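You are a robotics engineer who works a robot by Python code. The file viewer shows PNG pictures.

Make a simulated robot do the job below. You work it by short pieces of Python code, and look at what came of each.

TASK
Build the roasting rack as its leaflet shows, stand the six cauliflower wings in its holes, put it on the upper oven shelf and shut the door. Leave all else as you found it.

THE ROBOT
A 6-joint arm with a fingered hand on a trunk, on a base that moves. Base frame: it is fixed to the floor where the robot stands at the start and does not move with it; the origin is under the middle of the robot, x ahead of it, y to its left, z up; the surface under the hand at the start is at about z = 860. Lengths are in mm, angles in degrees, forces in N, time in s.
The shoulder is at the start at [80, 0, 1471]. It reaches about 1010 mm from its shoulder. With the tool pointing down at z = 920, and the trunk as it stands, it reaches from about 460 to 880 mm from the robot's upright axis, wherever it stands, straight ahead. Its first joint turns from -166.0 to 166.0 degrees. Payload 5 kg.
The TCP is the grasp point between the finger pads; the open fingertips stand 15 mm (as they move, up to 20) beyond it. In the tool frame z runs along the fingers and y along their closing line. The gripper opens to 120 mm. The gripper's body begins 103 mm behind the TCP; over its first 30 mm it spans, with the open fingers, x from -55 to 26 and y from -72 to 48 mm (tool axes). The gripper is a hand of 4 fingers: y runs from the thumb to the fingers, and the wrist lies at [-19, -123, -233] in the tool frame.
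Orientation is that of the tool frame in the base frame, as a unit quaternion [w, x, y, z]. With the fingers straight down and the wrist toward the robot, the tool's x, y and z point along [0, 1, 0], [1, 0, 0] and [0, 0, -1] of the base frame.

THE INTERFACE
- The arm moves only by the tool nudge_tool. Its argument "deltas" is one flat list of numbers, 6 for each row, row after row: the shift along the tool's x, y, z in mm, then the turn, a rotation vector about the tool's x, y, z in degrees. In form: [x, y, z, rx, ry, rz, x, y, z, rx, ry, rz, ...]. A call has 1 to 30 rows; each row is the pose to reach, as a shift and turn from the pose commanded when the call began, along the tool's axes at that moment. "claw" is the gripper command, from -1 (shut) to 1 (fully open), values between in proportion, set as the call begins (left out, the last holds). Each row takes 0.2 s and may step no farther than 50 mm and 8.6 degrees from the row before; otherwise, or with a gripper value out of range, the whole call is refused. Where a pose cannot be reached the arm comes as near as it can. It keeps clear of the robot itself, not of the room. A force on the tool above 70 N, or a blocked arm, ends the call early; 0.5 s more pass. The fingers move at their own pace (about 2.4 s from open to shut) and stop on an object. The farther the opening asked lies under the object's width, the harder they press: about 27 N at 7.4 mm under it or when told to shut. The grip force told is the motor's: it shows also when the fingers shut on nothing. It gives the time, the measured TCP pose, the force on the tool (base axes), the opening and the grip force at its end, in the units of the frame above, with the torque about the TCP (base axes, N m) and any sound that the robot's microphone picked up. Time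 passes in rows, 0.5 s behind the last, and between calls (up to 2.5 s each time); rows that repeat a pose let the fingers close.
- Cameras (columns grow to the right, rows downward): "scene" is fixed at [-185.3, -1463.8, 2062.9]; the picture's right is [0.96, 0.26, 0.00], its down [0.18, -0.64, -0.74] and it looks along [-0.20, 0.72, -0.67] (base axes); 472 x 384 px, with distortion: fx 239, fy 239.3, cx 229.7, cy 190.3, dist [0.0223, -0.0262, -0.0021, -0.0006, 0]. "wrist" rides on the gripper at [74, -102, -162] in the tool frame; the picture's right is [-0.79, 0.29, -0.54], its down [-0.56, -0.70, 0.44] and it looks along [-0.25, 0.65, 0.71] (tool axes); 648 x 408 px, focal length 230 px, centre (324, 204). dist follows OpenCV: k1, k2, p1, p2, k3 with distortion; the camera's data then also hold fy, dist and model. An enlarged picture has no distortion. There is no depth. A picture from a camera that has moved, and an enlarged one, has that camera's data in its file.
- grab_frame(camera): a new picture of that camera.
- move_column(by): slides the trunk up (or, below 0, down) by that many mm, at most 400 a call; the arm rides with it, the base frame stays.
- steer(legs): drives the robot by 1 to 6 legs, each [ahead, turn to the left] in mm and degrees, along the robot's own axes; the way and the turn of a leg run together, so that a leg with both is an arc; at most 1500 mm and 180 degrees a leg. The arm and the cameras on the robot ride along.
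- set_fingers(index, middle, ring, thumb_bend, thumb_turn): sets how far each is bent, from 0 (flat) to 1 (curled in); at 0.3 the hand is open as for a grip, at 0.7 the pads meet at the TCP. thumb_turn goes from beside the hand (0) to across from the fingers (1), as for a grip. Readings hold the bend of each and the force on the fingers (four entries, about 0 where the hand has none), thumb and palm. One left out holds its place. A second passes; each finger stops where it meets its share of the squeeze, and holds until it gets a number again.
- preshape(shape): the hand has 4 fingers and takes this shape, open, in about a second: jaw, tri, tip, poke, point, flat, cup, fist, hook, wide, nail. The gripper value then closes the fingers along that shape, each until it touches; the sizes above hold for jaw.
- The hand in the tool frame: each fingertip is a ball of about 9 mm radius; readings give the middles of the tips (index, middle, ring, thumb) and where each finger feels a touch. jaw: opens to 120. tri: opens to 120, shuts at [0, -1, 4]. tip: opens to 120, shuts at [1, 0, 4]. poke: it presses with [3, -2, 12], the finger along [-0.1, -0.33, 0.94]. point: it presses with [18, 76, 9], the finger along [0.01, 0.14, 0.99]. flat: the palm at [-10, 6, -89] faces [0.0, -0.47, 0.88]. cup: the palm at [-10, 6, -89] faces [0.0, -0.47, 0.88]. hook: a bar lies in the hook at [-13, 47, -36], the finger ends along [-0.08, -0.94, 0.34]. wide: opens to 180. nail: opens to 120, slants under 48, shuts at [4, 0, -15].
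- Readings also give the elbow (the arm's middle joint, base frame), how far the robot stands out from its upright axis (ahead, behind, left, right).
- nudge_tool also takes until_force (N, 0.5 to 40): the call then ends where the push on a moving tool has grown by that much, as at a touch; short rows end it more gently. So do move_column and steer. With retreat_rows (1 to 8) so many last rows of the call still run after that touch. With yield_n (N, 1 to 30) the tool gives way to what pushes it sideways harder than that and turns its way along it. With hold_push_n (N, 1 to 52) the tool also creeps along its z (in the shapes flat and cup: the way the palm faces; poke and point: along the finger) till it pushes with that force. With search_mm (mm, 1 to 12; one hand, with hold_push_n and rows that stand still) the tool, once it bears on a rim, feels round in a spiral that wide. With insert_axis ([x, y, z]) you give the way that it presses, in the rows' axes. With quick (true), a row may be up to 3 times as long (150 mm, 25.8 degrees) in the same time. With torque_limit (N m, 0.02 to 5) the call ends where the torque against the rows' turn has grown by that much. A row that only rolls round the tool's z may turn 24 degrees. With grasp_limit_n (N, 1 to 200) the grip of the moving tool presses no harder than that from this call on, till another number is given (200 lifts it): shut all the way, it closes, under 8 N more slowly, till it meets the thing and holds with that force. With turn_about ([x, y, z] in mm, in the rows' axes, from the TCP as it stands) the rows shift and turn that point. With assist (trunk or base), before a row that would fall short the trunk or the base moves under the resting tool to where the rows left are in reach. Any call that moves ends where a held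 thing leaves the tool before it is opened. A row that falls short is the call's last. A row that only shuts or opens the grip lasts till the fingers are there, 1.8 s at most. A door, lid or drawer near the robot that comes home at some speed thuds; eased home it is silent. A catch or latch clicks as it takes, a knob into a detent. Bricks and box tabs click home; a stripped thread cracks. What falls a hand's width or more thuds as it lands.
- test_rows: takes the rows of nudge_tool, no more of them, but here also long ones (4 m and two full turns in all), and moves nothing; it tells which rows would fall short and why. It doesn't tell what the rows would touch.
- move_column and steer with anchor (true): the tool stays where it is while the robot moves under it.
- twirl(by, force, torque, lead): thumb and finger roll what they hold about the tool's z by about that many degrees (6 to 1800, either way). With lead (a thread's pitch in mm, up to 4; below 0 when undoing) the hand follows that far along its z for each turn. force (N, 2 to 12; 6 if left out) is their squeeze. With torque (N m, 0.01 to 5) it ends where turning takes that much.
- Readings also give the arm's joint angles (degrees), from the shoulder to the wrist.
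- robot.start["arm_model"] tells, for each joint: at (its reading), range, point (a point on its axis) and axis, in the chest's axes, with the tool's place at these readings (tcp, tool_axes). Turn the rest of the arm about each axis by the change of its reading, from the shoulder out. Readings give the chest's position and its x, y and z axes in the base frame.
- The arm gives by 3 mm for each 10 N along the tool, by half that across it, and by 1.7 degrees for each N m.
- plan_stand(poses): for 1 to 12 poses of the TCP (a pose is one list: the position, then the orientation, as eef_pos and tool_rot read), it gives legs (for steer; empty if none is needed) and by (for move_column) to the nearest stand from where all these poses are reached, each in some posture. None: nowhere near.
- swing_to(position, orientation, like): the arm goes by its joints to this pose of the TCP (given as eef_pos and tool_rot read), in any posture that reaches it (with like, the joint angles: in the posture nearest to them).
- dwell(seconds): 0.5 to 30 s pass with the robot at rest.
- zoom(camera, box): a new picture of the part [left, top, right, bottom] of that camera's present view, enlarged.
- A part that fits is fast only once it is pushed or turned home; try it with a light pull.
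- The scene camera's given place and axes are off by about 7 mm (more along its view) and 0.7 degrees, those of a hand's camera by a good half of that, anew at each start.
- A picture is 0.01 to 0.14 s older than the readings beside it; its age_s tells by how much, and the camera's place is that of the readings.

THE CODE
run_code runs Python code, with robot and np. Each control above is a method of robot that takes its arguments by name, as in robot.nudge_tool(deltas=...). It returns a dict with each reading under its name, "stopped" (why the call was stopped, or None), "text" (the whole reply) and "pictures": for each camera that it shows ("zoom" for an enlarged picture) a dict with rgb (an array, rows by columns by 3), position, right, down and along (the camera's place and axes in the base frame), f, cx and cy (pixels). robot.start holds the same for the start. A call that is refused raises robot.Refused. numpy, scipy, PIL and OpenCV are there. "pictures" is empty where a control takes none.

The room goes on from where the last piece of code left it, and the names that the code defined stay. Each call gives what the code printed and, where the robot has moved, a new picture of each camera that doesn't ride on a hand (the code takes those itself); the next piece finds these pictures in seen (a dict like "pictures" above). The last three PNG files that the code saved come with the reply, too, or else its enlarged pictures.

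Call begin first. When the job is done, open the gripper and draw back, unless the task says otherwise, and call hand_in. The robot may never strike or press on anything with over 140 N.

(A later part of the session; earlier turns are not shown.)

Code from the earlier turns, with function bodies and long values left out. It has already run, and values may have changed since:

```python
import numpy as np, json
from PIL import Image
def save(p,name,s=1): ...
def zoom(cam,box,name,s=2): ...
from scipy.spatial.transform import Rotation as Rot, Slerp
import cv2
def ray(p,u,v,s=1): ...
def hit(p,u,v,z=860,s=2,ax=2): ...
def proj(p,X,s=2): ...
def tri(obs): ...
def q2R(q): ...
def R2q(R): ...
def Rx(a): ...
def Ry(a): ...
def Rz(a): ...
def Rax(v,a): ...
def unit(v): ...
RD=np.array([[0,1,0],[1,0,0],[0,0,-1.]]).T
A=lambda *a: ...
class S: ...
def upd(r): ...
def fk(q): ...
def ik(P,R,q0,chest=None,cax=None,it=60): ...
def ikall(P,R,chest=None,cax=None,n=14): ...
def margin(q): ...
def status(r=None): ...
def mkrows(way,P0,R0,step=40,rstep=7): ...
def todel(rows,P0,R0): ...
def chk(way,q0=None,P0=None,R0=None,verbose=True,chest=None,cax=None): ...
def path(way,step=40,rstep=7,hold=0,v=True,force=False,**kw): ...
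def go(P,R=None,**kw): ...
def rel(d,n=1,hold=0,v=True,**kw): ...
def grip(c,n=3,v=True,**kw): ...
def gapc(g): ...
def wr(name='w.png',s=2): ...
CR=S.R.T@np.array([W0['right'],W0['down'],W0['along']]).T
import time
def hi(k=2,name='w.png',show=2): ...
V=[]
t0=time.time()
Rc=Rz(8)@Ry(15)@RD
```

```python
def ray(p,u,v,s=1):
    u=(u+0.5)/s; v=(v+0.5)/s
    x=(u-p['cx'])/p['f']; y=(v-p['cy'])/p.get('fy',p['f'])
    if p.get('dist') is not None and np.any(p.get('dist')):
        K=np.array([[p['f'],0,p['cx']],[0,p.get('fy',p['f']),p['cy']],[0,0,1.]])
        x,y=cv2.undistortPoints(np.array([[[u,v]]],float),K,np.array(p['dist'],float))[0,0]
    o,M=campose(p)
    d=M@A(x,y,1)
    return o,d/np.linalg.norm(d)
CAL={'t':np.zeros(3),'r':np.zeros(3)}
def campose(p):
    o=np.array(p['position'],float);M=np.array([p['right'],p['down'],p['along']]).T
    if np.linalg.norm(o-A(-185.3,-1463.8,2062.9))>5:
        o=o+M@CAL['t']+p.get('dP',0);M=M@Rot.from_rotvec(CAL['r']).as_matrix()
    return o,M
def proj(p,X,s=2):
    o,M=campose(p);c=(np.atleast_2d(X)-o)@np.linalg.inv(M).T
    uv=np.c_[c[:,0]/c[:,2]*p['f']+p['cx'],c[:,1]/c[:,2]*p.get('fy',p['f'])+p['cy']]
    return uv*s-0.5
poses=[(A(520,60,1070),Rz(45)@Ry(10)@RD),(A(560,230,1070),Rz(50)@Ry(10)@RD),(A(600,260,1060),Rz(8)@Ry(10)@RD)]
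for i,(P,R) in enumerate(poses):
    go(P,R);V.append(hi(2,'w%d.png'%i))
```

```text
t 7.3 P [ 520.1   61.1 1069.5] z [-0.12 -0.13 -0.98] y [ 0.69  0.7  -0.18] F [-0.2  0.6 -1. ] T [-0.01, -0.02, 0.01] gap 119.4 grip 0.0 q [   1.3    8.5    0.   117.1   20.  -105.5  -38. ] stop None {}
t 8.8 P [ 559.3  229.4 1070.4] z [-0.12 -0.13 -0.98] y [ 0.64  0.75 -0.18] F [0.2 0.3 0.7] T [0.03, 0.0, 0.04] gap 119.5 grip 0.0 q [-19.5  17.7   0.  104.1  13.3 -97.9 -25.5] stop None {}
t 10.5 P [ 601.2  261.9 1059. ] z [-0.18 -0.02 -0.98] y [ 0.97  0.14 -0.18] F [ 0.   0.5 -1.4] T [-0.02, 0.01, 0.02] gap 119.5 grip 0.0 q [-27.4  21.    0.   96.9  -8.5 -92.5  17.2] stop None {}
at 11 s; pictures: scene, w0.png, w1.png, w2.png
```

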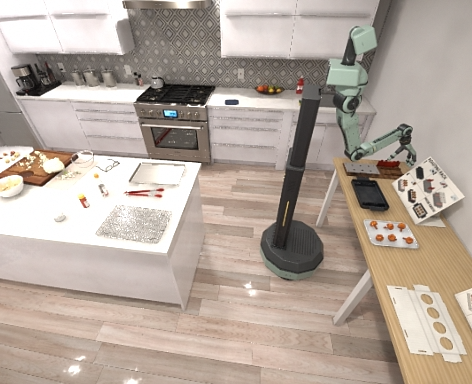

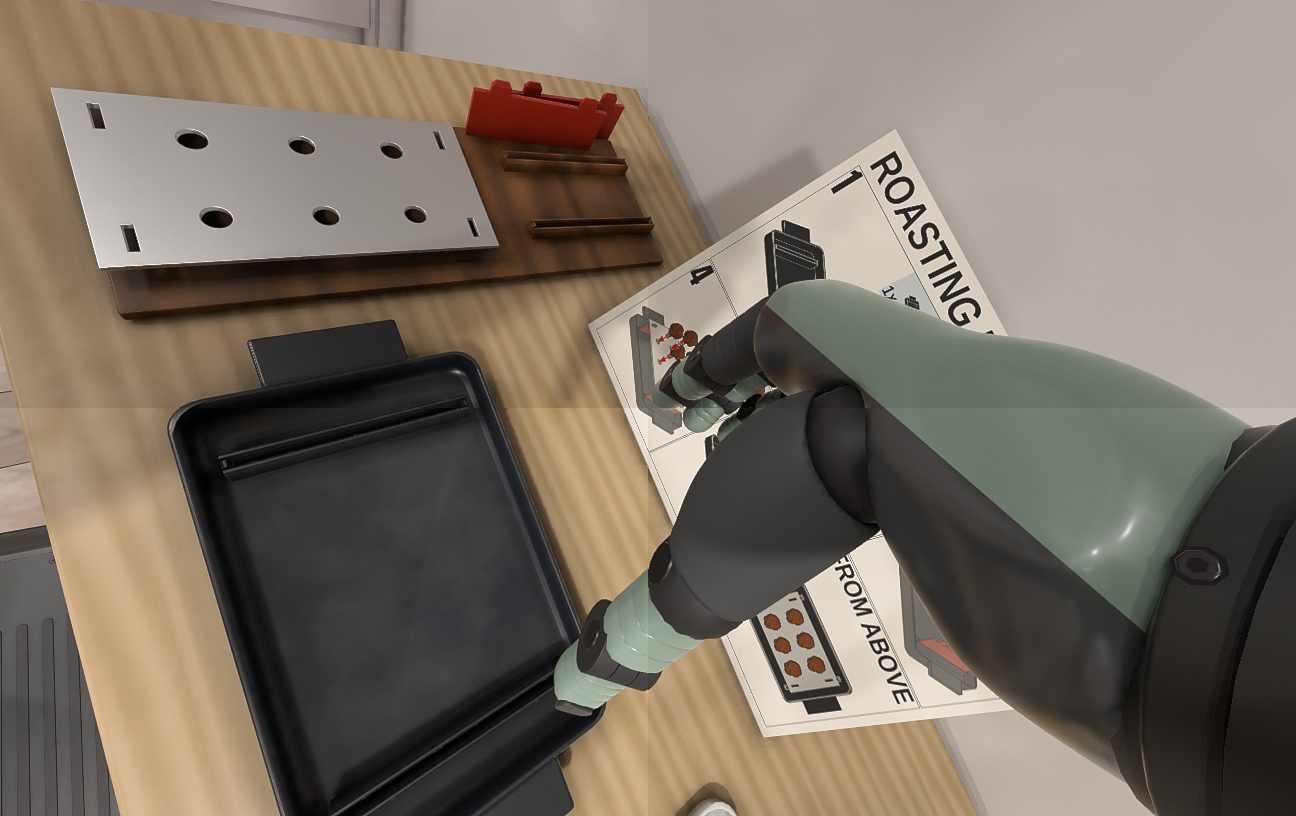

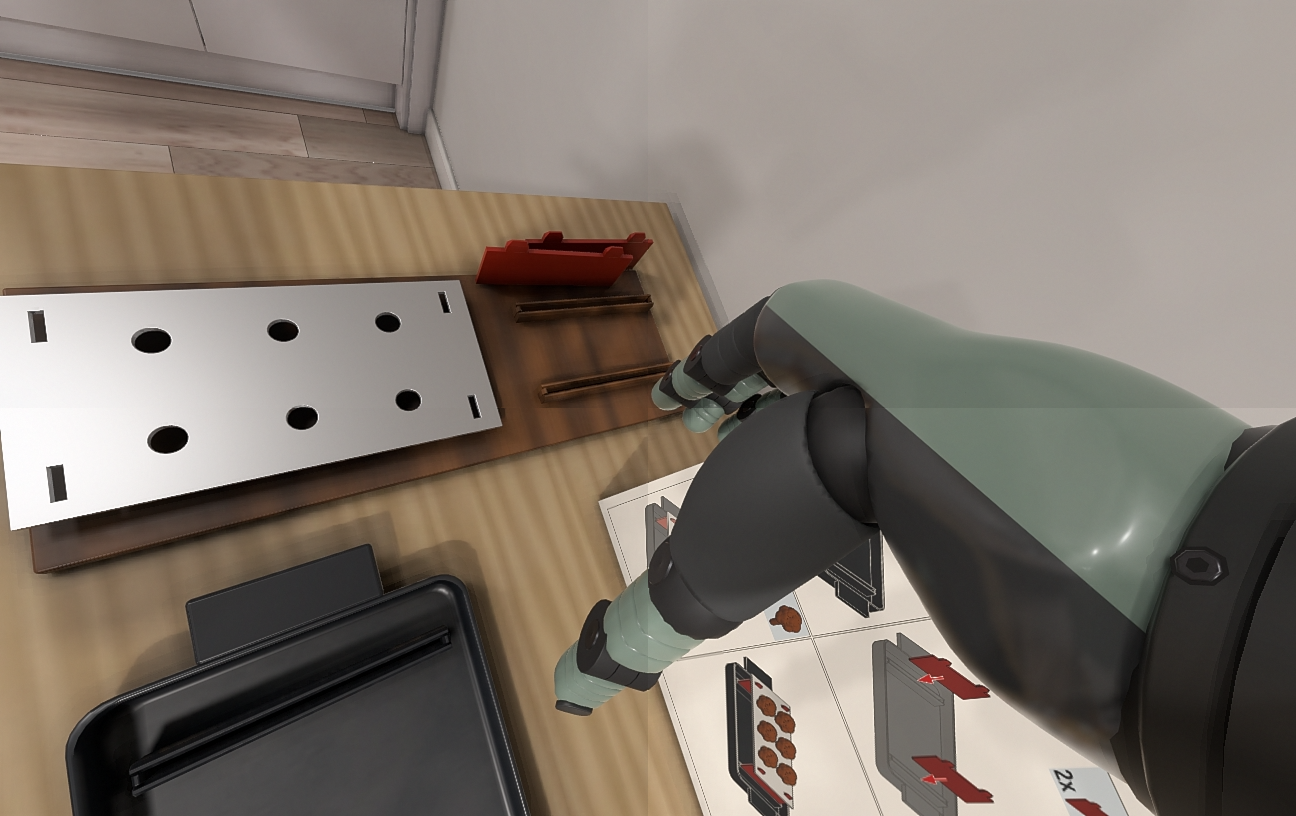

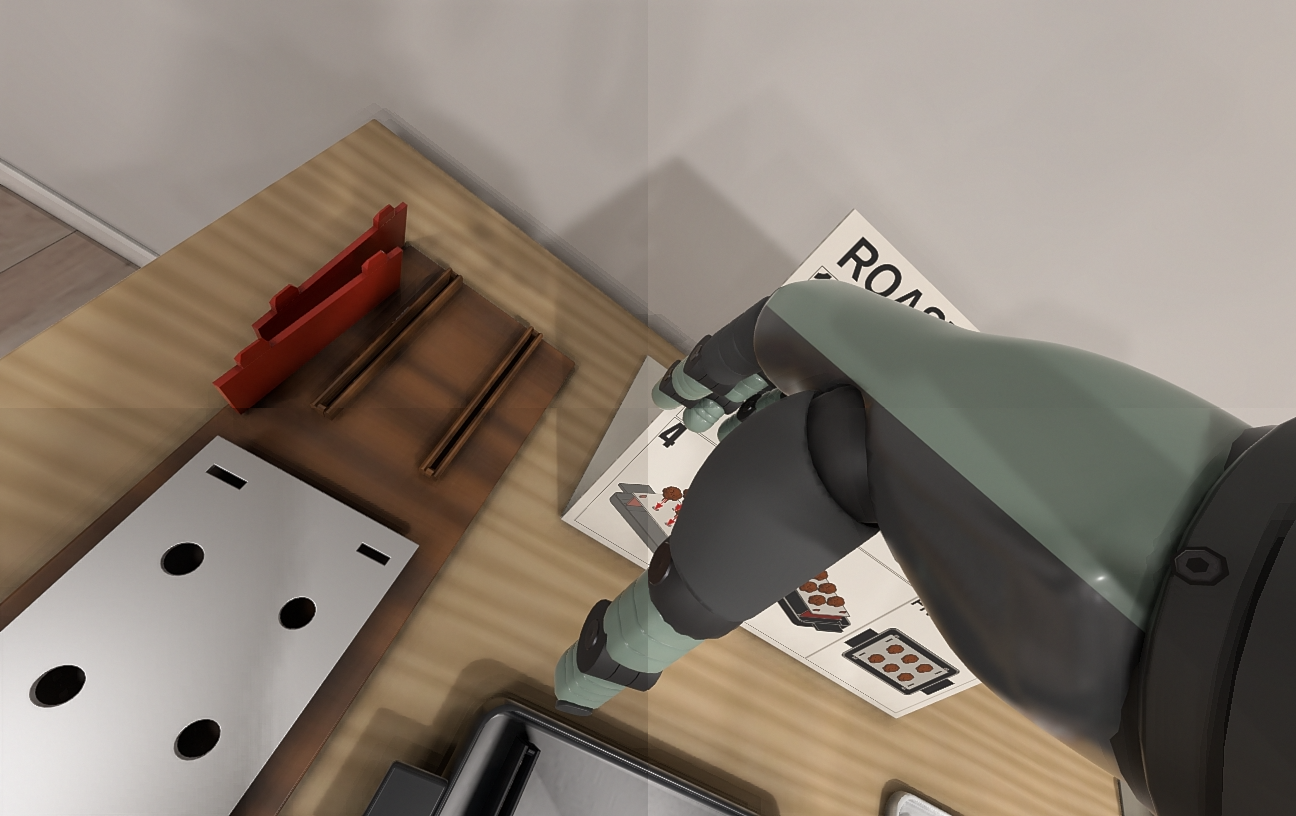

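```python
a=zoom('wrist',[90,85,290,250],'z1.png',2)
b=zoom('scene',[372,155,406,181],'z2.png',2)
```

```text
at 11 s; pictures: z1.png, z2.png
```

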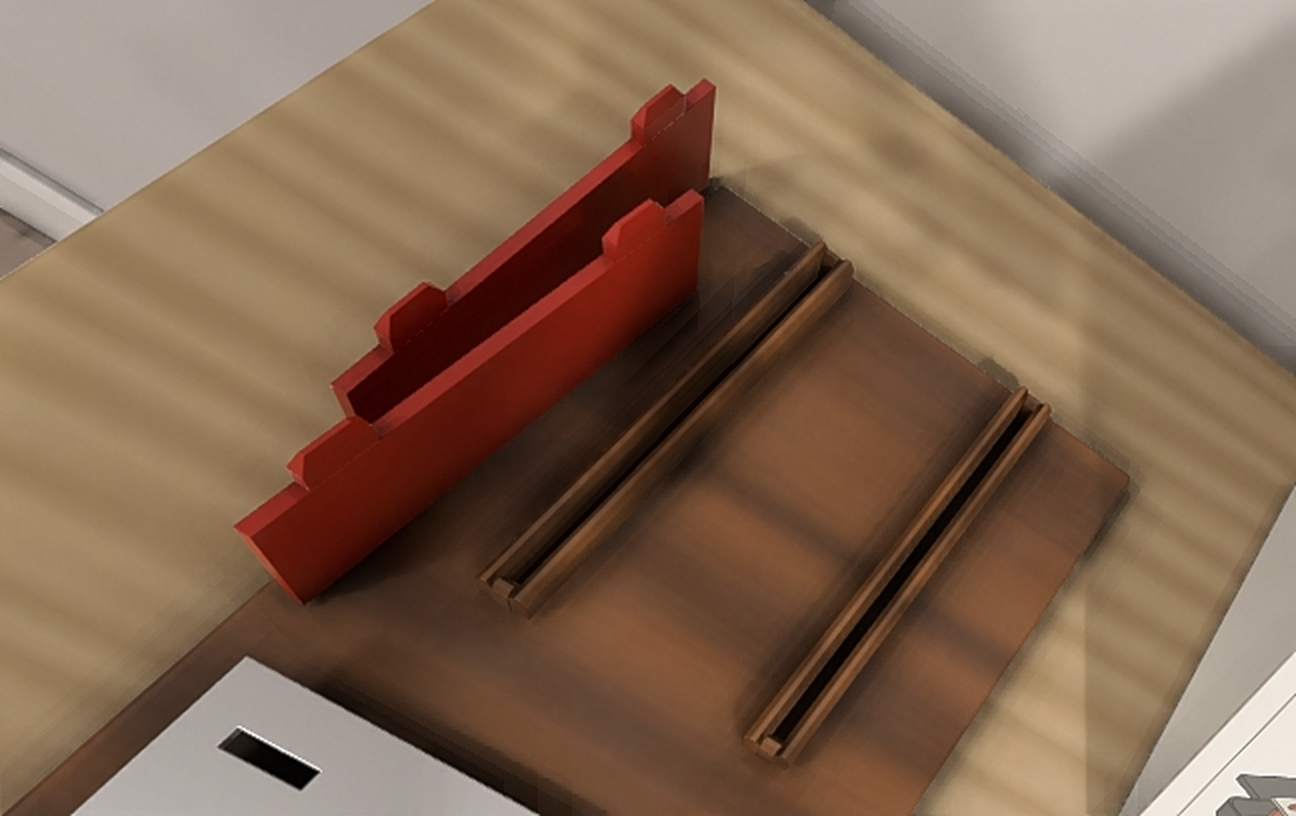

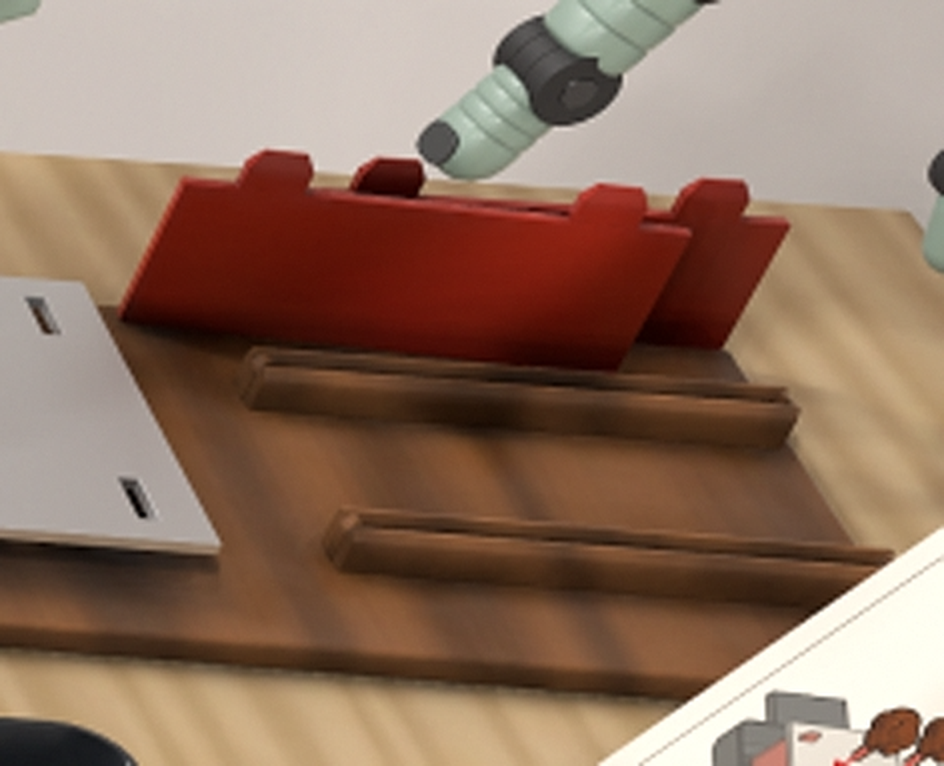

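```python
poses=[(A(640,400,1040),Rz(5)@Ry(22)@RD),(A(560,470,1060),Rz(-35)@Ry(5)@RD),(A(600,330,1060),Rz(90)@Ry(10)@RD),(A(480,250,1060),Rz(20)@Rx(25)@RD)]
for P,R in poses: chk([(P,R)])
for i,(P,R) in enumerate(poses[:3]):
    go(P,R);V.append(hi(2,'w%d.png'%i))
```

```text
chk err 0.1 margin 23 jump 14 [-35.26  44.61   0.    54.1   -7.51 -85.71  29.97]
chk err 0.0 margin 16 jump 10 [-53.08  41.85   0.    59.47 -32.38 -98.56  82.34]
chk err 0.0 margin 19 jump 7 [-24.81  34.13   0.    74.95  24.5  -96.38 -59.68]
chk err 0.0 margin 24 jump 7 [-16.97  -2.82   0.   119.84  22.07 -79.     8.75]
t 11.9 P [ 638.6  398.4 1041.6] z [-0.37 -0.03 -0.93] y [ 0.93  0.09 -0.37] F [-0.9  0.  -0.5] T [0.01, -0.01, 0.0] gap 119.5 grip 0.1 q [-35.3  44.    0.   55.5  -7.7 -86.1  29.7] stop None {}
t 13.8 P [ 558.8  470.6 1061.1] z [-0.07  0.05 -1.  ] y [ 0.81 -0.58 -0.09] F [-0.4 -0.1 -0.3] T [0.02, -0.03, -0.01] gap 119.5 grip 0.1 q [-53.1  42.    0.   59.1 -32.4 -98.5  82.8] stop None {}
t 17.8 P [ 602.9  330.8 1058. ] z [-0.   -0.18 -0.98] y [-0.01  0.98 -0.18] F [0.7 0.  0.3] T [-0.04, 0.01, 0.0] gap 119.5 grip 0.1 q [-24.7  34.7   0.   73.8  24.6 -96.3 -60.3] stop None {}
at 18 s; pictures: scene, w0.png, w1.png, w2.png
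```

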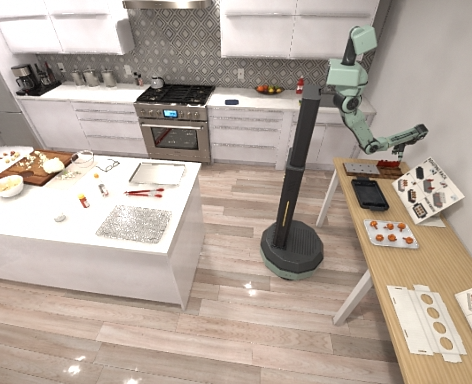

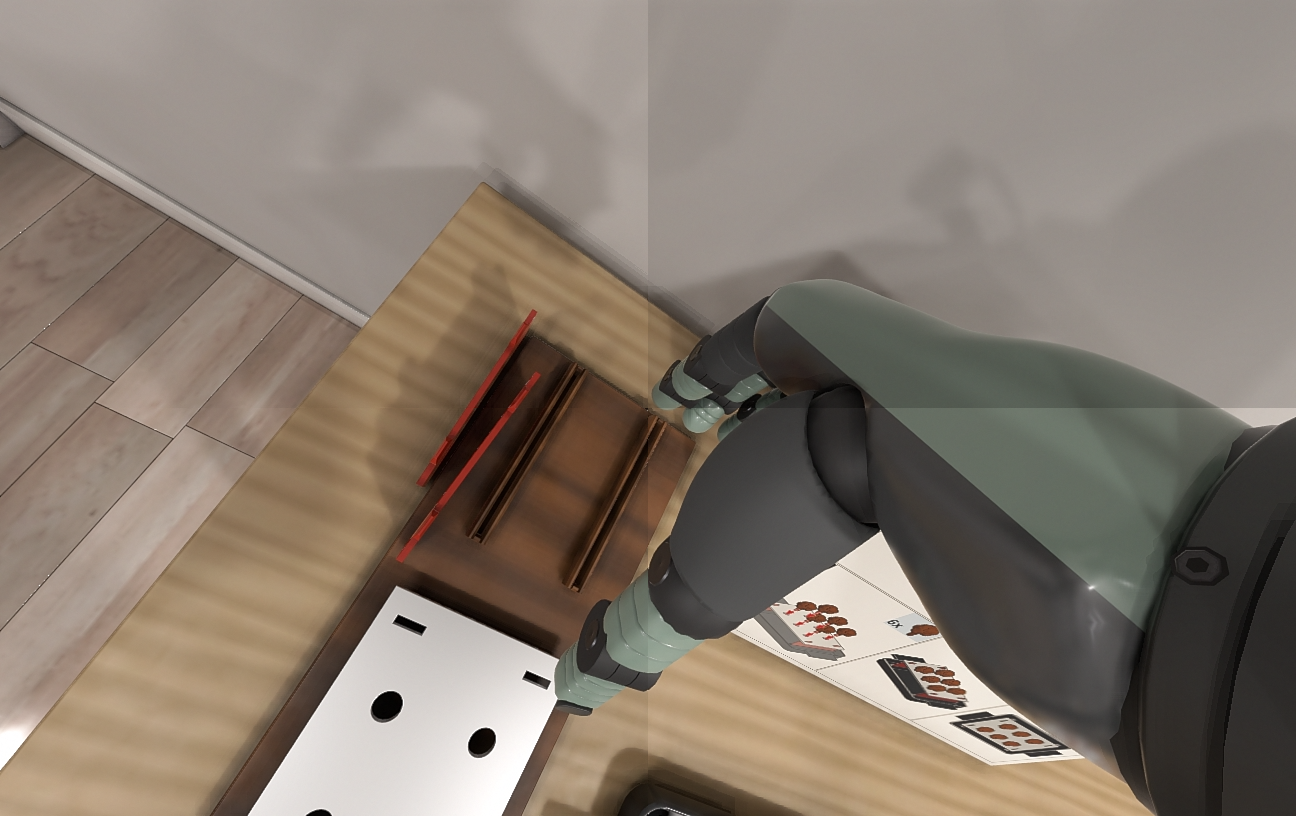

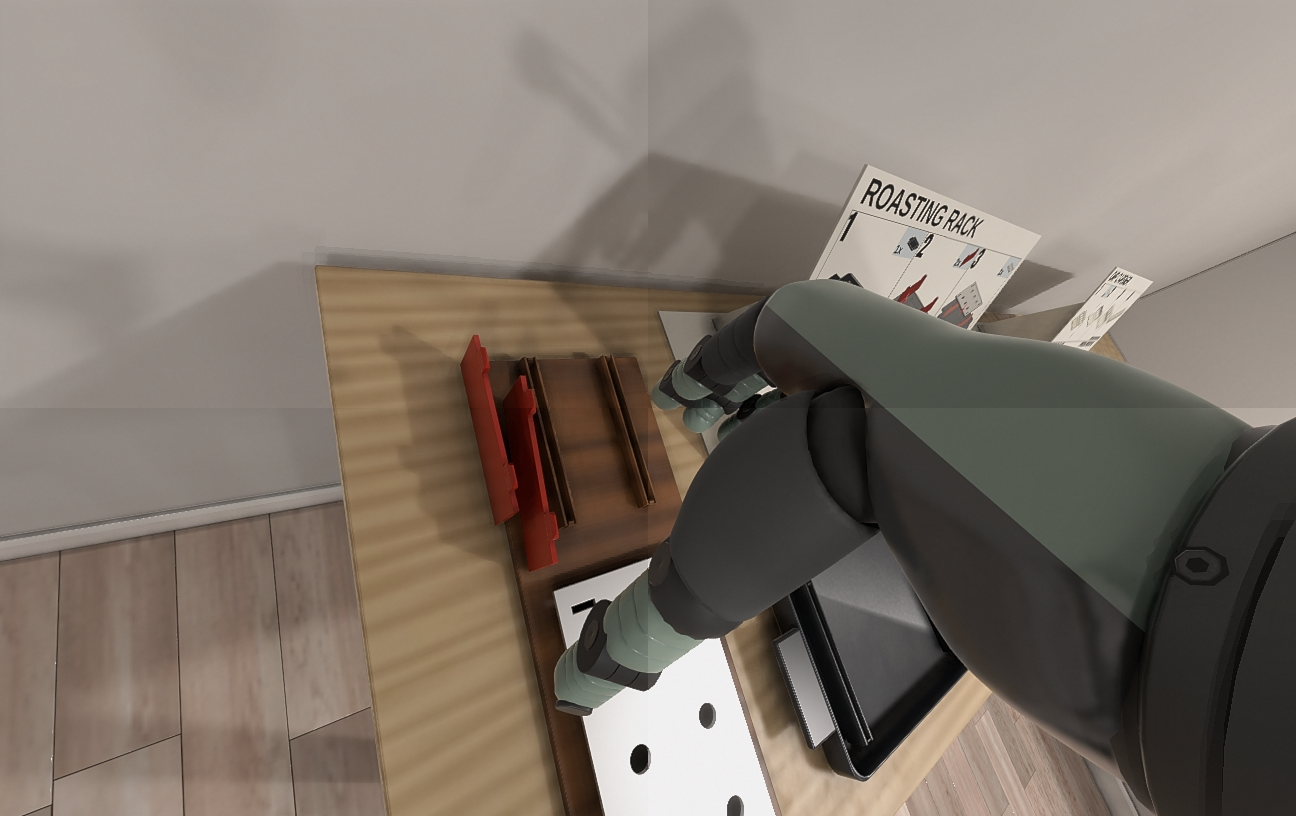

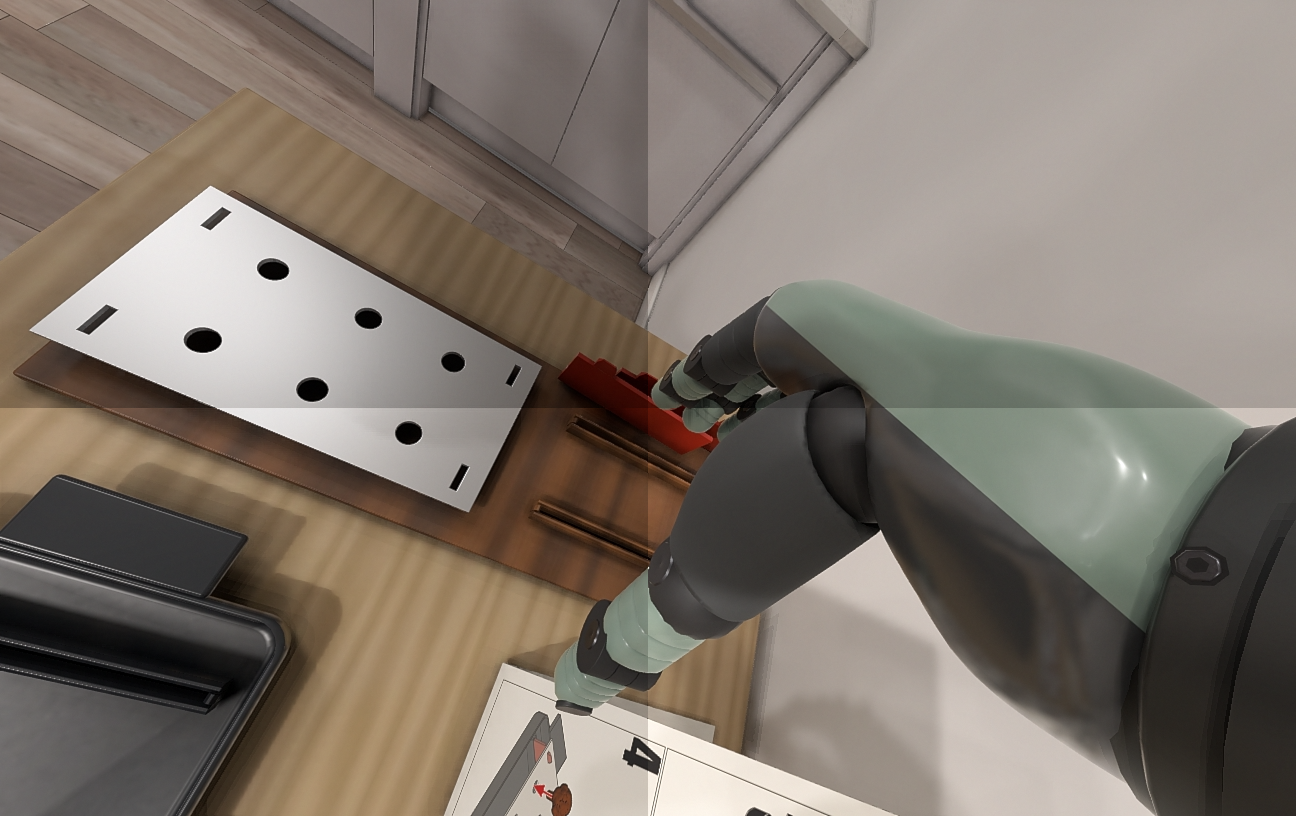

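```python
from scipy.optimize import least_squares
from scipy import ndimage as ndi
obs={'pA':{2:(51,88),7:(211,186)},'pB':{2:(452,124),3:(459,280),4:(218,436),5:(397,587),6:(554,590),7:(541,367)},
'pC':{1:(150,114),2:(498,246),3:(502,425),4:(419,545),7:(470,511)},'pD':{2:(100,267),3:(11,529),7:(30,330)},
'h1':{2:(191,139),3:(151,340),7:(273,269)},'h2':{2:(301,145),3:(282,330),4:(57,685),7:(368,318)},
'h3':{2:(391,150),3:(387,322),4:(182,558),5:(386,706),6:(640,759),7:(453,361)},'h4':{2:(216,216),3:(167,439),7:(202,340)},
'h5':{2:(326,215),3:(301,417),4:(197,738),7:(312,389)},'h6':{2:(415,214),3:(408,399),4:(297,612),5:(482,742),6:(707,715),7:(408,433)},
'lA':{0:(108,260),1:(339,162),2:(588,325),3:(599,502),4:(562,517),7:(503,663)},'lB':{0:(568,533),2:(764,738),4:(897,717),5:(991,765)},
'lC':{2:(895,129),4:(855,208),6:(866,164)},'lD':{1:(985,195),6:(1041,236)},'tc':{3:(667,203),4:(374,119),5:(483,182),6:(316,266)},
'hA':{2:(248,341),3:(186,602),7:(57,475)},'hB':{1:(95,264),2:(394,320),3:(371,544),4:(394,762),7:(247,537)}}
def holefit(p,u,v,r=34):
    g=cv2.cvtColor(p['rgb'],cv2.COLOR_RGB2GRAY).astype(float);g=cv2.GaussianBlur(g,(0,0),0.6);pts=[]
    for a in np.linspace(0,2*np.pi,72,endpoint=False):
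        t=np.arange(3,r,0.25);val=ndi.map_coordinates(g,[v+t*np.sin(a),u+t*np.cos(a)],order=1)
        ref=np.median(val[-8:]);bad=np.where(np.abs(val-ref)>0.16*ref)[0]
        if len(bad): pts.append((u+t[bad[-1]]*np.cos(a),v+t[bad[-1]]*np.sin(a)))
    pts=np.array(pts,np.float32)
    for k in range(4):
        e=cv2.fitEllipse(pts);c=np.array(e[0]);th=np.radians(e[2]);q=(pts-c)@np.array([[np.cos(th),-np.sin(th)],[np.sin(th),np.cos(th)]])
        res=np.abs(np.hypot(q[:,0]/e[1][0]*2,q[:,1]/e[1][1]*2)-1);pts=pts[res<=np.quantile(res,0.88)]
    return e[0]
for n in obs:
    if n[0]=='h' and n[1].isdigit():
        for i,(u,v) in obs[n].items():
            c=holefit(V[i],u,v,36 if (n,i)==('h2',4) else 29 if i in(3,4,7) else 24)
            if np.hypot(c[0]-u,c[1]-v)<2.5: obs[n][i]=c
            else: print('skip',n,i,c,u,v)
def BA(obs,V,fit=True):
    names=list(obs);X0=np.array([tri([(V[i],u,v,1) for i,(u,v) in obs[n].items()])[0] for n in names]);nv=len(V)
    def f(x):
        t=x[:3];r=x[3:6];dP=x[6:6+3*nv].reshape(-1,3);dR=x[6+3*nv:6+6*nv].reshape(-1,3);X=x[6+6*nv:].reshape(-1,3);res=[]
        cams=[]
        for i,p in enumerate(V):
            M=np.array([p['right'],p['down'],p['along']]).T
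            cams.append((p['position']+M@t+dP[i],np.linalg.inv(M@Rot.from_rotvec(r+dR[i]).as_matrix())))
        for k,n in enumerate(names):
            for i,(u,v) in obs[n].items():
                c=cams[i][1]@(X[k]-cams[i][0]);p=V[i]
                res+=[(c[0]/c[2]*p['f']+p['cx']-0.5-u)/0.6,(c[1]/c[2]*p['f']+p['cy']-0.5-v)/0.6]
        return np.r_[res,t/4,r/np.radians(0.4),dP.ravel()/0.6,dR.ravel()/np.radians(0.06)]
    x0=np.r_[np.zeros(6+6*nv),X0.ravel()]
    s=least_squares(f,x0,loss='soft_l1',x_scale='jac');x=s.x
    C=np.linalg.inv(s.jac.T@s.jac)
    print('t',x[:3],'r deg',np.degrees(x[3:6]),'sd',np.sqrt(np.diag(C))[:3],np.degrees(np.sqrt(np.diag(C))[3:6]),'rms',np.sqrt(np.mean(s.fun**2)))
    print(x[6:6+3*nv].reshape(-1,3).T, np.degrees(x[6+3*nv:6+6*nv].reshape(-1,3).T))
    return x,dict(zip(names,x[6+6*nv:].reshape(-1,3)))
xb,X=BA(obs,V)
for n in X: print(n,X[n])
```

```text
skip h5 7 (312.03466796875, 391.6324462890625) 312 389
skip h6 7 (408.2913818359375, 426.146240234375) 408 433
t [-0.16  1.29  1.82] r deg [ 0.39 -0.23 -0.22] sd [1.68 1.34 2.48] [0.14 0.13 0.1 ] rms 15.58295166929886
[[-0.45 -0.05  0.5   0.12  0.11 -0.43  0.4  -0.2 ]
 [-0.1  -0.15 -0.08  0.33  0.09 -0.12  0.03  0.03]
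 [-0.1  -0.41  0.78 -0.41 -0.14  1.05 -0.64  0.44]] [[-0.04 -0.03  0.03  0.01 -0.   -0.03  0.07  0.  ]
 [-0.01 -0.01  0.02 -0.   -0.    0.   -0.01  0.  ]
 [ 0.01 -0.   -0.02 -0.01  0.01 -0.04  0.02  0.03]]
pA [286.47 420.51 884.18]
pB [533.49 452.03 885.25]
pC [551.37 323.54 881.72]
pD [304.43 290.08 885.17]
h1 [351.2  394.24 885.42]
h2 [414.39 402.8  885.2 ]
h3 [477.49 411.2  884.88]
h4 [359.53 331.21 885.14]
h5 [422.85 339.73 884.77]
h6 [486.03 347.95 884.78]
lA [631.37 251.53 860.86]
lB [ 691.69 -164.01  859.95]
lC [ 780.8   272.86 1119.49]
lD [ 841.57 -142.8  1118.49]
tc [806.39 608.23 855.51]
hA [368.77 237.51 884.96]
hB [455.56 250.49 884.02]
at 18 s; pictures: none, as the robot has not moved
```

```python
def setcal(xb,V):
    CAL['t']=xb[:3];CAL['r']=xb[3:6]
    for i,p in enumerate(V): p['dP']=xb[6+3*i:9+3*i]
setcal(xb,V)
bad=[]
for n in obs:
    for i,(u,v) in obs[n].items():
        e=proj(V[i],X[n],1)[0]-A(u,v)
        if np.linalg.norm(e)>1.5: print(n,i,e)
        if np.linalg.norm(e)>3: bad.append((n,i))
for n,i in bad: del obs[n][i]
obs={n:o for n,o in obs.items() if len(o)>1}
xb,X=BA(obs,V);setcal(xb,V)
for n in X: print(n,X[n])
```

```text
pB 6 [0.74 3.12]
pC 7 [-1.3   0.84]
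h3 6 [-23.89 -94.47]
h6 6 [-24.24 -83.29]
hB 3 [-1.47 -0.49]
t [0.53 0.05 0.44] r deg [ 0.24 -0.13 -0.23] sd [1.5  1.29 2.27] [0.13 0.12 0.1 ] rms 0.5400992137712722
[[-0.32 -0.17  0.27  0.15  0.45 -0.21  0.   -0.12]
 [-0.06 -0.04 -0.04  0.35  0.03  0.03 -0.01 -0.23]
 [ 0.03 -0.2   0.82 -0.7  -0.48  0.06  0.2   0.28]] [[-0.02 -0.02  0.04  0.01  0.02 -0.02  0.01 -0.01]
 [-0.01 -0.02  0.03 -0.01 -0.    0.01  0.01 -0.01]
 [ 0.01 -0.   -0.05 -0.02  0.03 -0.03  0.01  0.03]]
pA [286.93 420.78 884.66]
pB [534.14 451.64 886.54]
pC [551.98 323.3  882.73]
pD [304.73 290.2  886.02]
h1 [351.69 394.37 886.11]
h2 [414.92 402.86 885.94]
h3 [478.17 411.32 885.3 ]
h4 [359.96 331.24 886.03]
h5 [423.33 339.66 885.77]
h6 [486.63 347.92 885.4 ]
lA [631.97 251.04 862.08]
lB [ 691.56 -164.7   862.23]
lC [ 780.02  272.64 1121.61]
lD [ 839.12 -142.09 1121.39]
tc [806.78 607.37 856.27]
hA [369.08 237.46 886.09]
hB [455.97 250.28 885.35]
at 18 s; pictures: none, as the robot has not moved
```

```python
def T(*o): 
    X,e=tri([(V[i],u,v,1) for i,u,v in o]); return X,e
def ortho(p,C,ex,ey,w,h,res=4,grid=10,gam=1.0):
    # ex to the right, ey up
    us=(np.arange(int(w*res))+0.5)/res-w/2;vs=h/2-(np.arange(int(h*res))+0.5)/res
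    U,Vv=np.meshgrid(us,vs);Xs=C+U[...,None]*ex+Vv[...,None]*ey
    uv=proj(p,Xs.reshape(-1,3),1).reshape(U.shape+(2,)).astype(np.float32)
    im=cv2.remap(p['rgb'],uv[...,0],uv[...,1],cv2.INTER_CUBIC)
    if gam!=1: im=(255*(im/255.)**gam).astype(np.uint8)
    if grid:
        for a in np.arange(-(w//2//grid)*grid,w/2,grid):
            for b in np.arange(-(h//2//grid)*grid,h/2,grid):
                c=(int(round((a+w/2)*res-0.5)),int(round((h/2-b)*res-0.5)))
                cv2.circle(im,c,2 if (a%50==0 and b%50==0) else 1,(255,0,0) if a==0 or b==0 else (0,255,255),-1)
    return im
def savei(im,name): Image.fromarray(im).save(name)
def crop(p,box,k=4,gam=1):
    im=p['rgb'][box[1]:box[3],box[0]:box[2]]
    im=cv2.resize(im,None,fx=k,fy=k,interpolation=cv2.INTER_CUBIC)
    return (255*(im/255.)**gam).astype(np.uint8)
print('near plate top-near corner',T((2,475,88),(3,487,249),(4,217,387),(5,402,557)))
print('near plate top-far corner',T((2,607,109),(3,632,256),(4,402,251),(5,538,374)))
print('near plate bottom near',T((2,466,133),(3,476,283),(4,241,413)))
print('near plate bottom far',T((2,590,149),(3,611,287),(4,400,289)))
print('far plate top-far',T((2,624,104),(3,653,241),(4,406,204),(5,534,311)))
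print('far plate top-near',T((4,255,325),(5,421,483)))
print('far plate bottom far',T((2,608,139),(3,631,270),(4,404,247)))
print('groove+ near',T((1,43,492),(2,224,462),(3,136,779)))
print('groove+ far',T((1,260,309),(2,466,403),(3,447,634),(4,533,749),(7,216,693)))
print('groove- far',T((0,304,607),(1,523,471)))
savei(crop(V[5],(380,290,680,600),3),'c1.png')
```

```text
near plate top-near corner (array([552.46, 462.  , 918.92]), [1.0, 0.2, 1.7, 1.6])
near plate top-far corner (array([688.81, 470.02, 922.8 ]), [2.0, 0.9, 2.5, 1.5])
near plate bottom near (array([551.85, 460.42, 870.52]), [0.2, 0.3, 0.3])
near plate bottom far (array([687.57, 465.45, 874.44]), [1.2, 1.0, 0.7])
far plate top-far (array([727.26, 501.38, 910.31]), [1.0, 0.7, 1.1, 0.9])
far plate top-near (array([591.3 , 482.29, 909.91]), [0.6, 0.6])
far plate bottom far (array([722.19, 493.57, 867.7 ]), [1.7, 1.1, 1.1])
groove+ near (array([350.74, 159.34, 882.4 ]), [0.2, 0.2, 0.4])
groove+ far (array([496.48, 180.13, 878.52]), [1.1, 0.9, 1.7, 2.3, 1.8])
groove- far (array([527.09, -35.37, 875.95]), [1.3, 1.3])
at 18 s; pictures: c1.png
```

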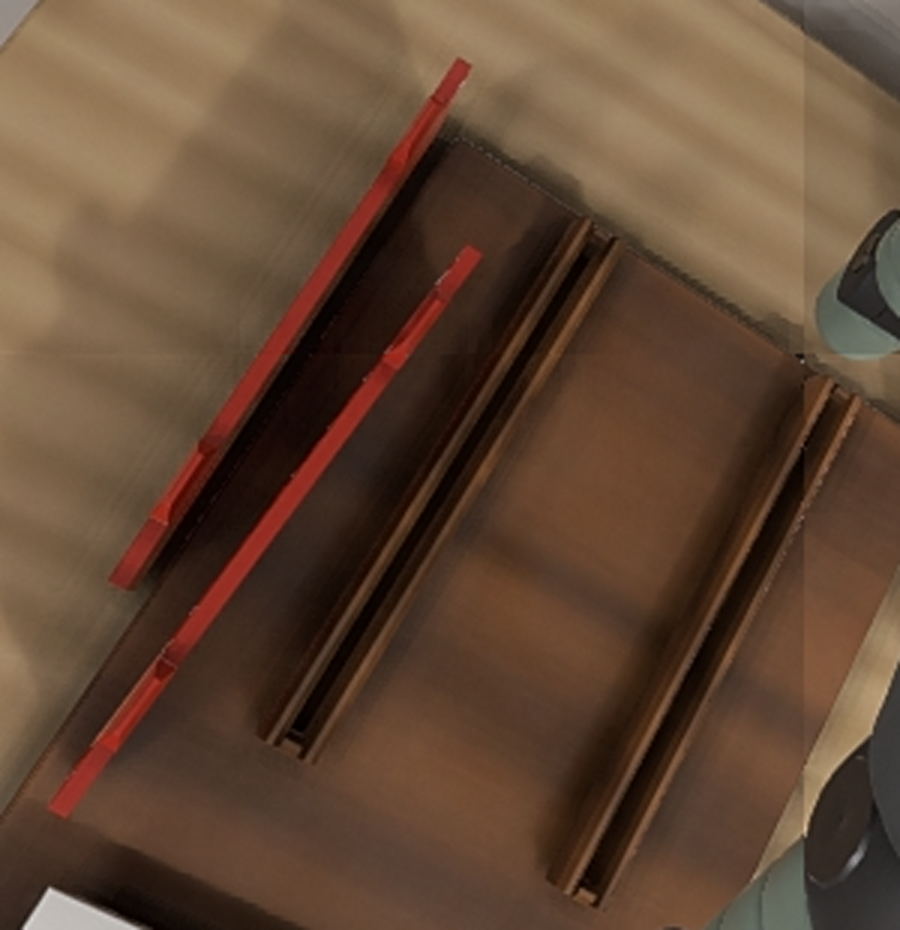

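```python
from scipy.spatial import ConvexHull
def redness(p):
    if 'red' not in p:
        im=cv2.GaussianBlur(p['rgb'].astype(np.float32),(0,0),0.6)
        p['red']=(im[...,0]-im[...,1])/(im[...,0]+im[...,1]+12)
    return p['red']
SD=dict(L=138.,H=50.,T=5.,a=49.,w=20.,th=10.,w2=12.)
def side_model(D=SD):
    L,H,T=D['L'],D['H'],D['T']
    parts=[np.array([[x,y,z] for x in(-L/2,L/2) for y in(-T/2,T/2) for z in(0,H)])]
    for s in(-1,1):
        parts.append(np.array([[s*D['a']+x*w/2,y*t/2,z] for x in(-1,1) for y in(-1,1) for z,w,t in((H,D['w'],T),(H+D['th']*0.45,D['w'],T),(H+D['th'],D['w2'],T*0.5))]))
    return parts
def xf(pose,X): return X@Rot.from_rotvec(pose[3:6]).as_matrix().T+pose[:3]
def silsamples(p,partsW,step=3):
    hulls=[]
    for Xw in partsW:
        uv=proj(p,Xw,1);h=ConvexHull(uv).vertices;hulls.append((uv,h))
    out=[]
    for k,(uv,h) in enumerate(hulls):
        for a,b in zip(h,np.roll(h,-1)):
            d=uv[b]-uv[a];l=np.linalg.norm(d)
            if l<3: continue
            n=A(d[1],-d[0])/l
            m=int(min(40,max(1,l/step)))
            for t in (np.arange(m)+0.5)/m:
                X3=partsW[k][a]*(1-t)+partsW[k][b]*t;q=proj(p,X3,1)[0]
                if any(j!=k and cv2.pointPolygonTest(hulls[j][0][hulls[j][1]].astype(np.float32),tuple((q+n*2).tolist()),False)>=0 for j in range(len(hulls))): continue
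                out.append((k,a,b,t,q,n))
    return out
def findedges(p,sm,rng,feat=redness,lo=0.36,hi_=0.45):
    F=feat(p);H,W=F.shape;res=[];ts=np.arange(-rng-3,rng+3.01,0.25)
    for k,a,b,t,q,n in sm:
        if not(rng+4<q[0]<W-rng-4 and rng+4<q[1]<H-rng-4): continue
        val=ndi.map_coordinates(F,[q[1]+ts*n[1],q[0]+ts*n[0]],order=1)
        g=val[:-16]-val[16:];tt=ts[8:-8];ok=(val[:-16]>hi_)&(val[16:]<lo)
        if not ok.any(): continue
        gg=(val[6:-10]-val[10:-6])*ok*np.exp(-(tt/(1.5*rng))**2);i=np.argmax(gg)
        res.append((k,a,b,t,q+tt[i]*n,n))
    return res
def fitmodel(views,build,x0,sig,rngs=(8,5,3,2),feat=redness,lo=0.36,hi_=0.45,v=True):
    x=np.array(x0,float);x0=x.copy();sig=np.array(sig,float)
    for rng in rngs:
        E=[]
        for p in views:
            sc=p['f']/460.
            e=findedges(p,silsamples(p,build(x),3*sc),rng*max(1,sc**0.7),feat,lo,hi_)
            if e: E.append((p,[np.array(c) for c in zip(*e)],sc))
        def f(y):
            parts=build(x0+y*sig);off=np.cumsum([0]+[len(q) for q in parts]);allp=np.vstack(parts);res=[]
            for p,(k,a,b,t,q,n),sc in E:
                X3=allp[off[k]+a]*(1-t[:,None])+allp[off[k]+b]*t[:,None]
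                res.append(((proj(p,X3,1)-q)*n).sum(1)/max(1,sc**0.5))
            return np.r_[np.concatenate(res),y]
        s=least_squares(f,(x-x0)/sig,loss='soft_l1',f_scale=0.7);x=x0+s.x*sig
    if v: print('n',len(s.fun),'med',np.median(np.abs(s.fun)).round(2))
    return x
def draw(p,partsW,box=None,k=2,gam=1,col=(0,255,0),pts=None):
    if box is None: box=(0,0,p['rgb'].shape[1],p['rgb'].shape[0])
    im=crop(p,box,k,gam).copy()
    for Xw in partsW:
        uv=(proj(p,Xw,1)-box[:2]+0.5)*k-0.5;h=ConvexHull(uv).vertices if len(uv)>2 else [0,1]
        cv2.polylines(im,[(uv[h]*16).astype(np.int32)],True,col,1,cv2.LINE_AA,4)
    if pts is not None:
        for q in (proj(p,pts,1)-box[:2]+0.5)*k-0.5: cv2.circle(im,(int(round(q[0])),int(round(q[1]))),2,(255,0,255),-1)
    return im
def b2(x):
    D=dict(zip(['L','H','T','a','w','th','w2'],x[8:15]));m=side_model(D)
    return [q@Rz(x[3]).T+x[:3] for q in m]+[q@Rz(x[7]).T+x[4:7] for q in m]
x=fitmodel(V[2:7],b2,[620,465,870,3,659,491,860,8,138,50,5,49,20,10,12],[5]*4+[5]*4+[3,3,2,3,3,3,3])
print(x);XS=x
savei(np.hstack([draw(V[4],b2(x),(200,190,420,420),3),draw(V[6],b2(x),(420,330,600,560),3)]),'c1.png')
savei(draw(V[2],b2(x),(450,60,640,160),6),'c2.png')
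```

```text
n 721 med 0.39
[621.07 466.72 869.15   3.98 658.92 492.38 857.56   8.37 137.73  50.74   4.12  45.94  17.76  12.29  13.39]
at 18 s; pictures: c1.png, c2.png
```

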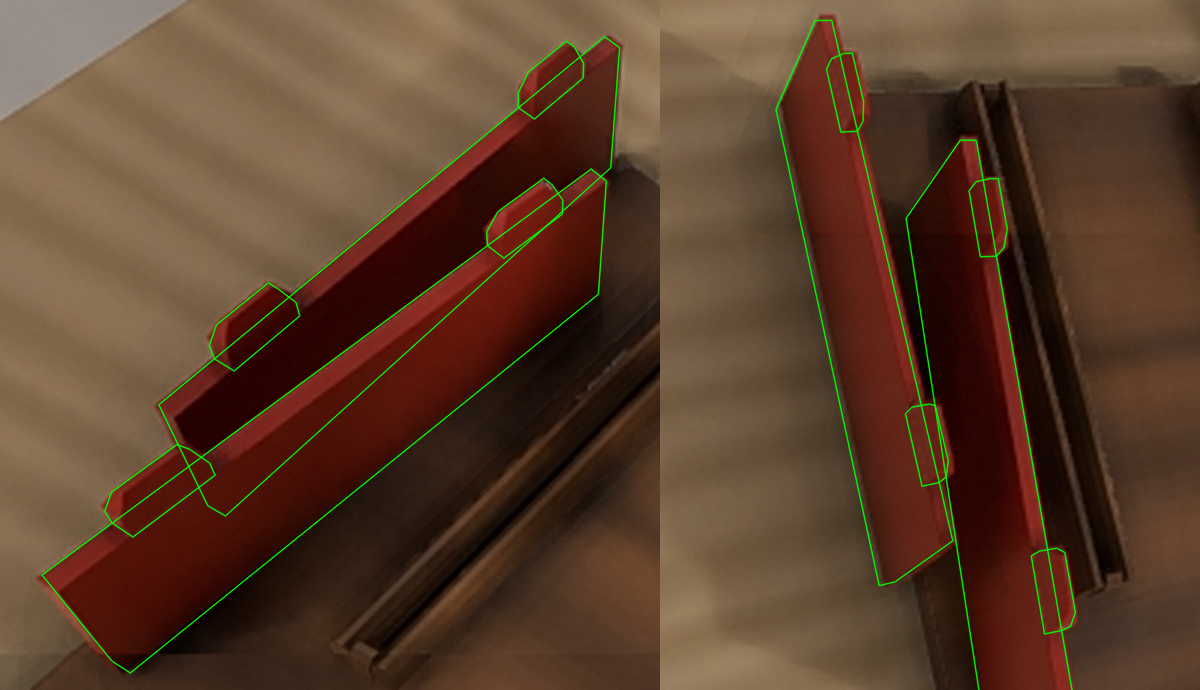

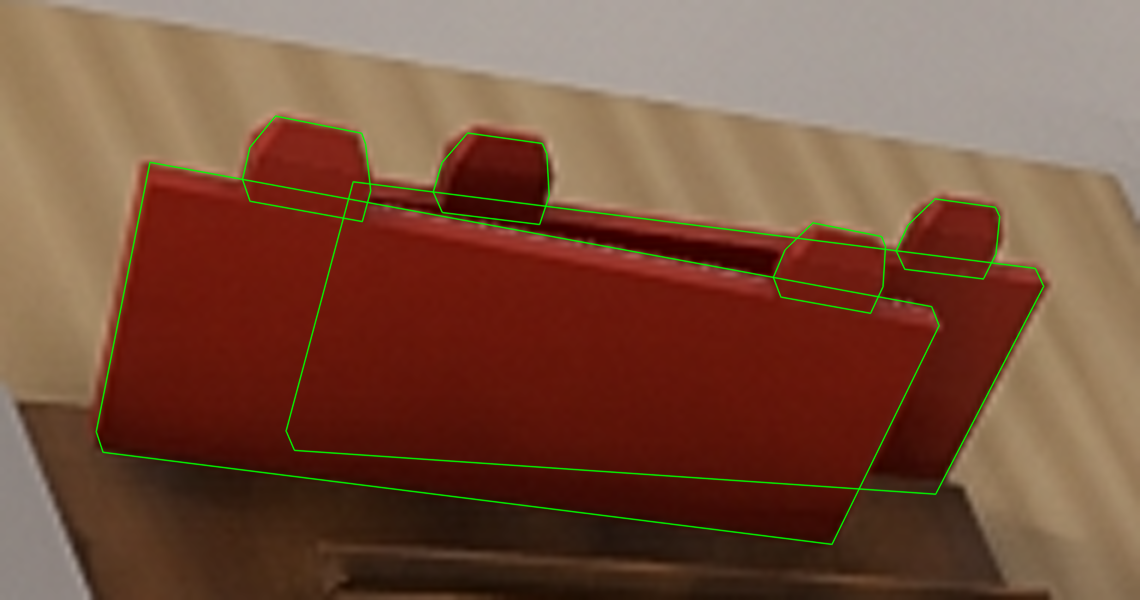

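```python
SD.update(dict(zip(['L','H','T','a','w','th','w2'],XS[8:15])))
for nm,P,R in [('near',A(621,467,910),Rz(94)@RD),('far',A(659,492,895),Rz(98)@RD),('g+',A(424,170,905),Rz(98)@RD),('g+hi',A(424,170,980),Rz(98)@RD),('g-',A(454,-45,905),Rz(98)@RD),('g-hi',A(454,-45,980),Rz(98)@RD),('top pick',A(419,371,885),Rz(98)@RD),('top place',A(439,62,915),Rz(8)@RD),('top place hi',A(439,62,960),Rz(8)@RD),('near-',A(621,467,910),Rz(-86)@RD),('g+-',A(424,170,905),Rz(-82)@RD),('g--',A(454,-45,905),Rz(-82)@RD)]:
    print(nm,[ (q.round(0).tolist(),round(margin(q))) for q in ikall(P,R,n=6)])
go(A(470,200,1030),Rz(98)@RD);V.append(hi(2,'w0.png'))
go(A(480,0,1010),Rz(90)@RD);V.append(hi(2,'w1.png'))
```

```text
near []
far []
g+ [([-8.0, 0.0, 0.0, 95.0, 37.0, -95.0, -87.0], 20), ([-8.0, 0.0, 0.0, 95.0, -143.0, 95.0, 93.0], 20)]
g+hi [([-8.0, 1.0, 0.0, 107.0, 38.0, -104.0, -79.0], 11), ([-8.0, 1.0, 0.0, 107.0, -142.0, 104.0, 101.0], 11)]
g- [([22.0, 9.0, 0.0, 85.0, 34.0, -110.0, -112.0], 5), ([22.0, 9.0, 0.0, 85.0, -146.0, 111.0, 68.0], 4)]
g-hi []
top pick [([-34.0, 11.0, 0.0, 79.0, 34.0, -75.0, -69.0], 40), ([-34.0, 11.0, 0.0, 79.0, -146.0, 75.0, 111.0], 18)]
top place [([-6.0, -20.0, 0.0, 115.0, 1.0, -58.0, -2.0], 32)]
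top place hi [([-6.0, -19.0, 0.0, 122.0, 1.0, -66.0, -2.0], 25)]
near- []
g+- [([-43.0, 6.0, 0.0, 88.0, -33.0, -114.0, 117.0], 1), ([-43.0, 6.0, 0.0, 89.0, 147.0, 114.0, -63.0], 1)]
g-- [([-13.0, -5.0, 0.0, 101.0, -37.0, -97.0, 90.0], 18), ([-13.0, -5.0, 0.0, 101.0, 143.0, 97.0, -90.0], 18)]
t 19.3 P [ 470.3  198.6 1031.7] z [ 0.  0. -1.] y [-0.14  0.99 -0.  ] F [ 0.5 -0.3  0.1] T [0.0, 0.0, 0.01] gap 119.5 grip 0.1 q [ -10.6    9.9    0.   104.8   39.1 -107.7  -72.5] stop None {}
Traceback (most recent call last):
  File "code15", line 5, in <module>
    go(A(480,0,1010),Rz(90)@RD);V.append(hi(2,'w1.png'))
    ~~^^^^^^^^^^^^^^^^^^^^^^^^^
  File "code4", line 93, in go
    def go(P,R=None,**kw): return path([(P,R)],**kw)
                                  ~~~~^^^^^^^^^^^^^^
  File "code4", line 81, in path
    if w[0]>8 and not force: raise Exception('unreachable %s'%(w,))
                             ^^^^^^^^^^^^^^^^^^^^^^^^^^^^^^^^^^^^^^
Exception: unreachable (9.249673668375284, 0.0, np.float64(4.5601636422604095), array([  16.23,    9.67,    0.  ,  101.34,   40.12, -115.  ,  -89.53]))
at 19 s; pictures: scene, w0.png
```

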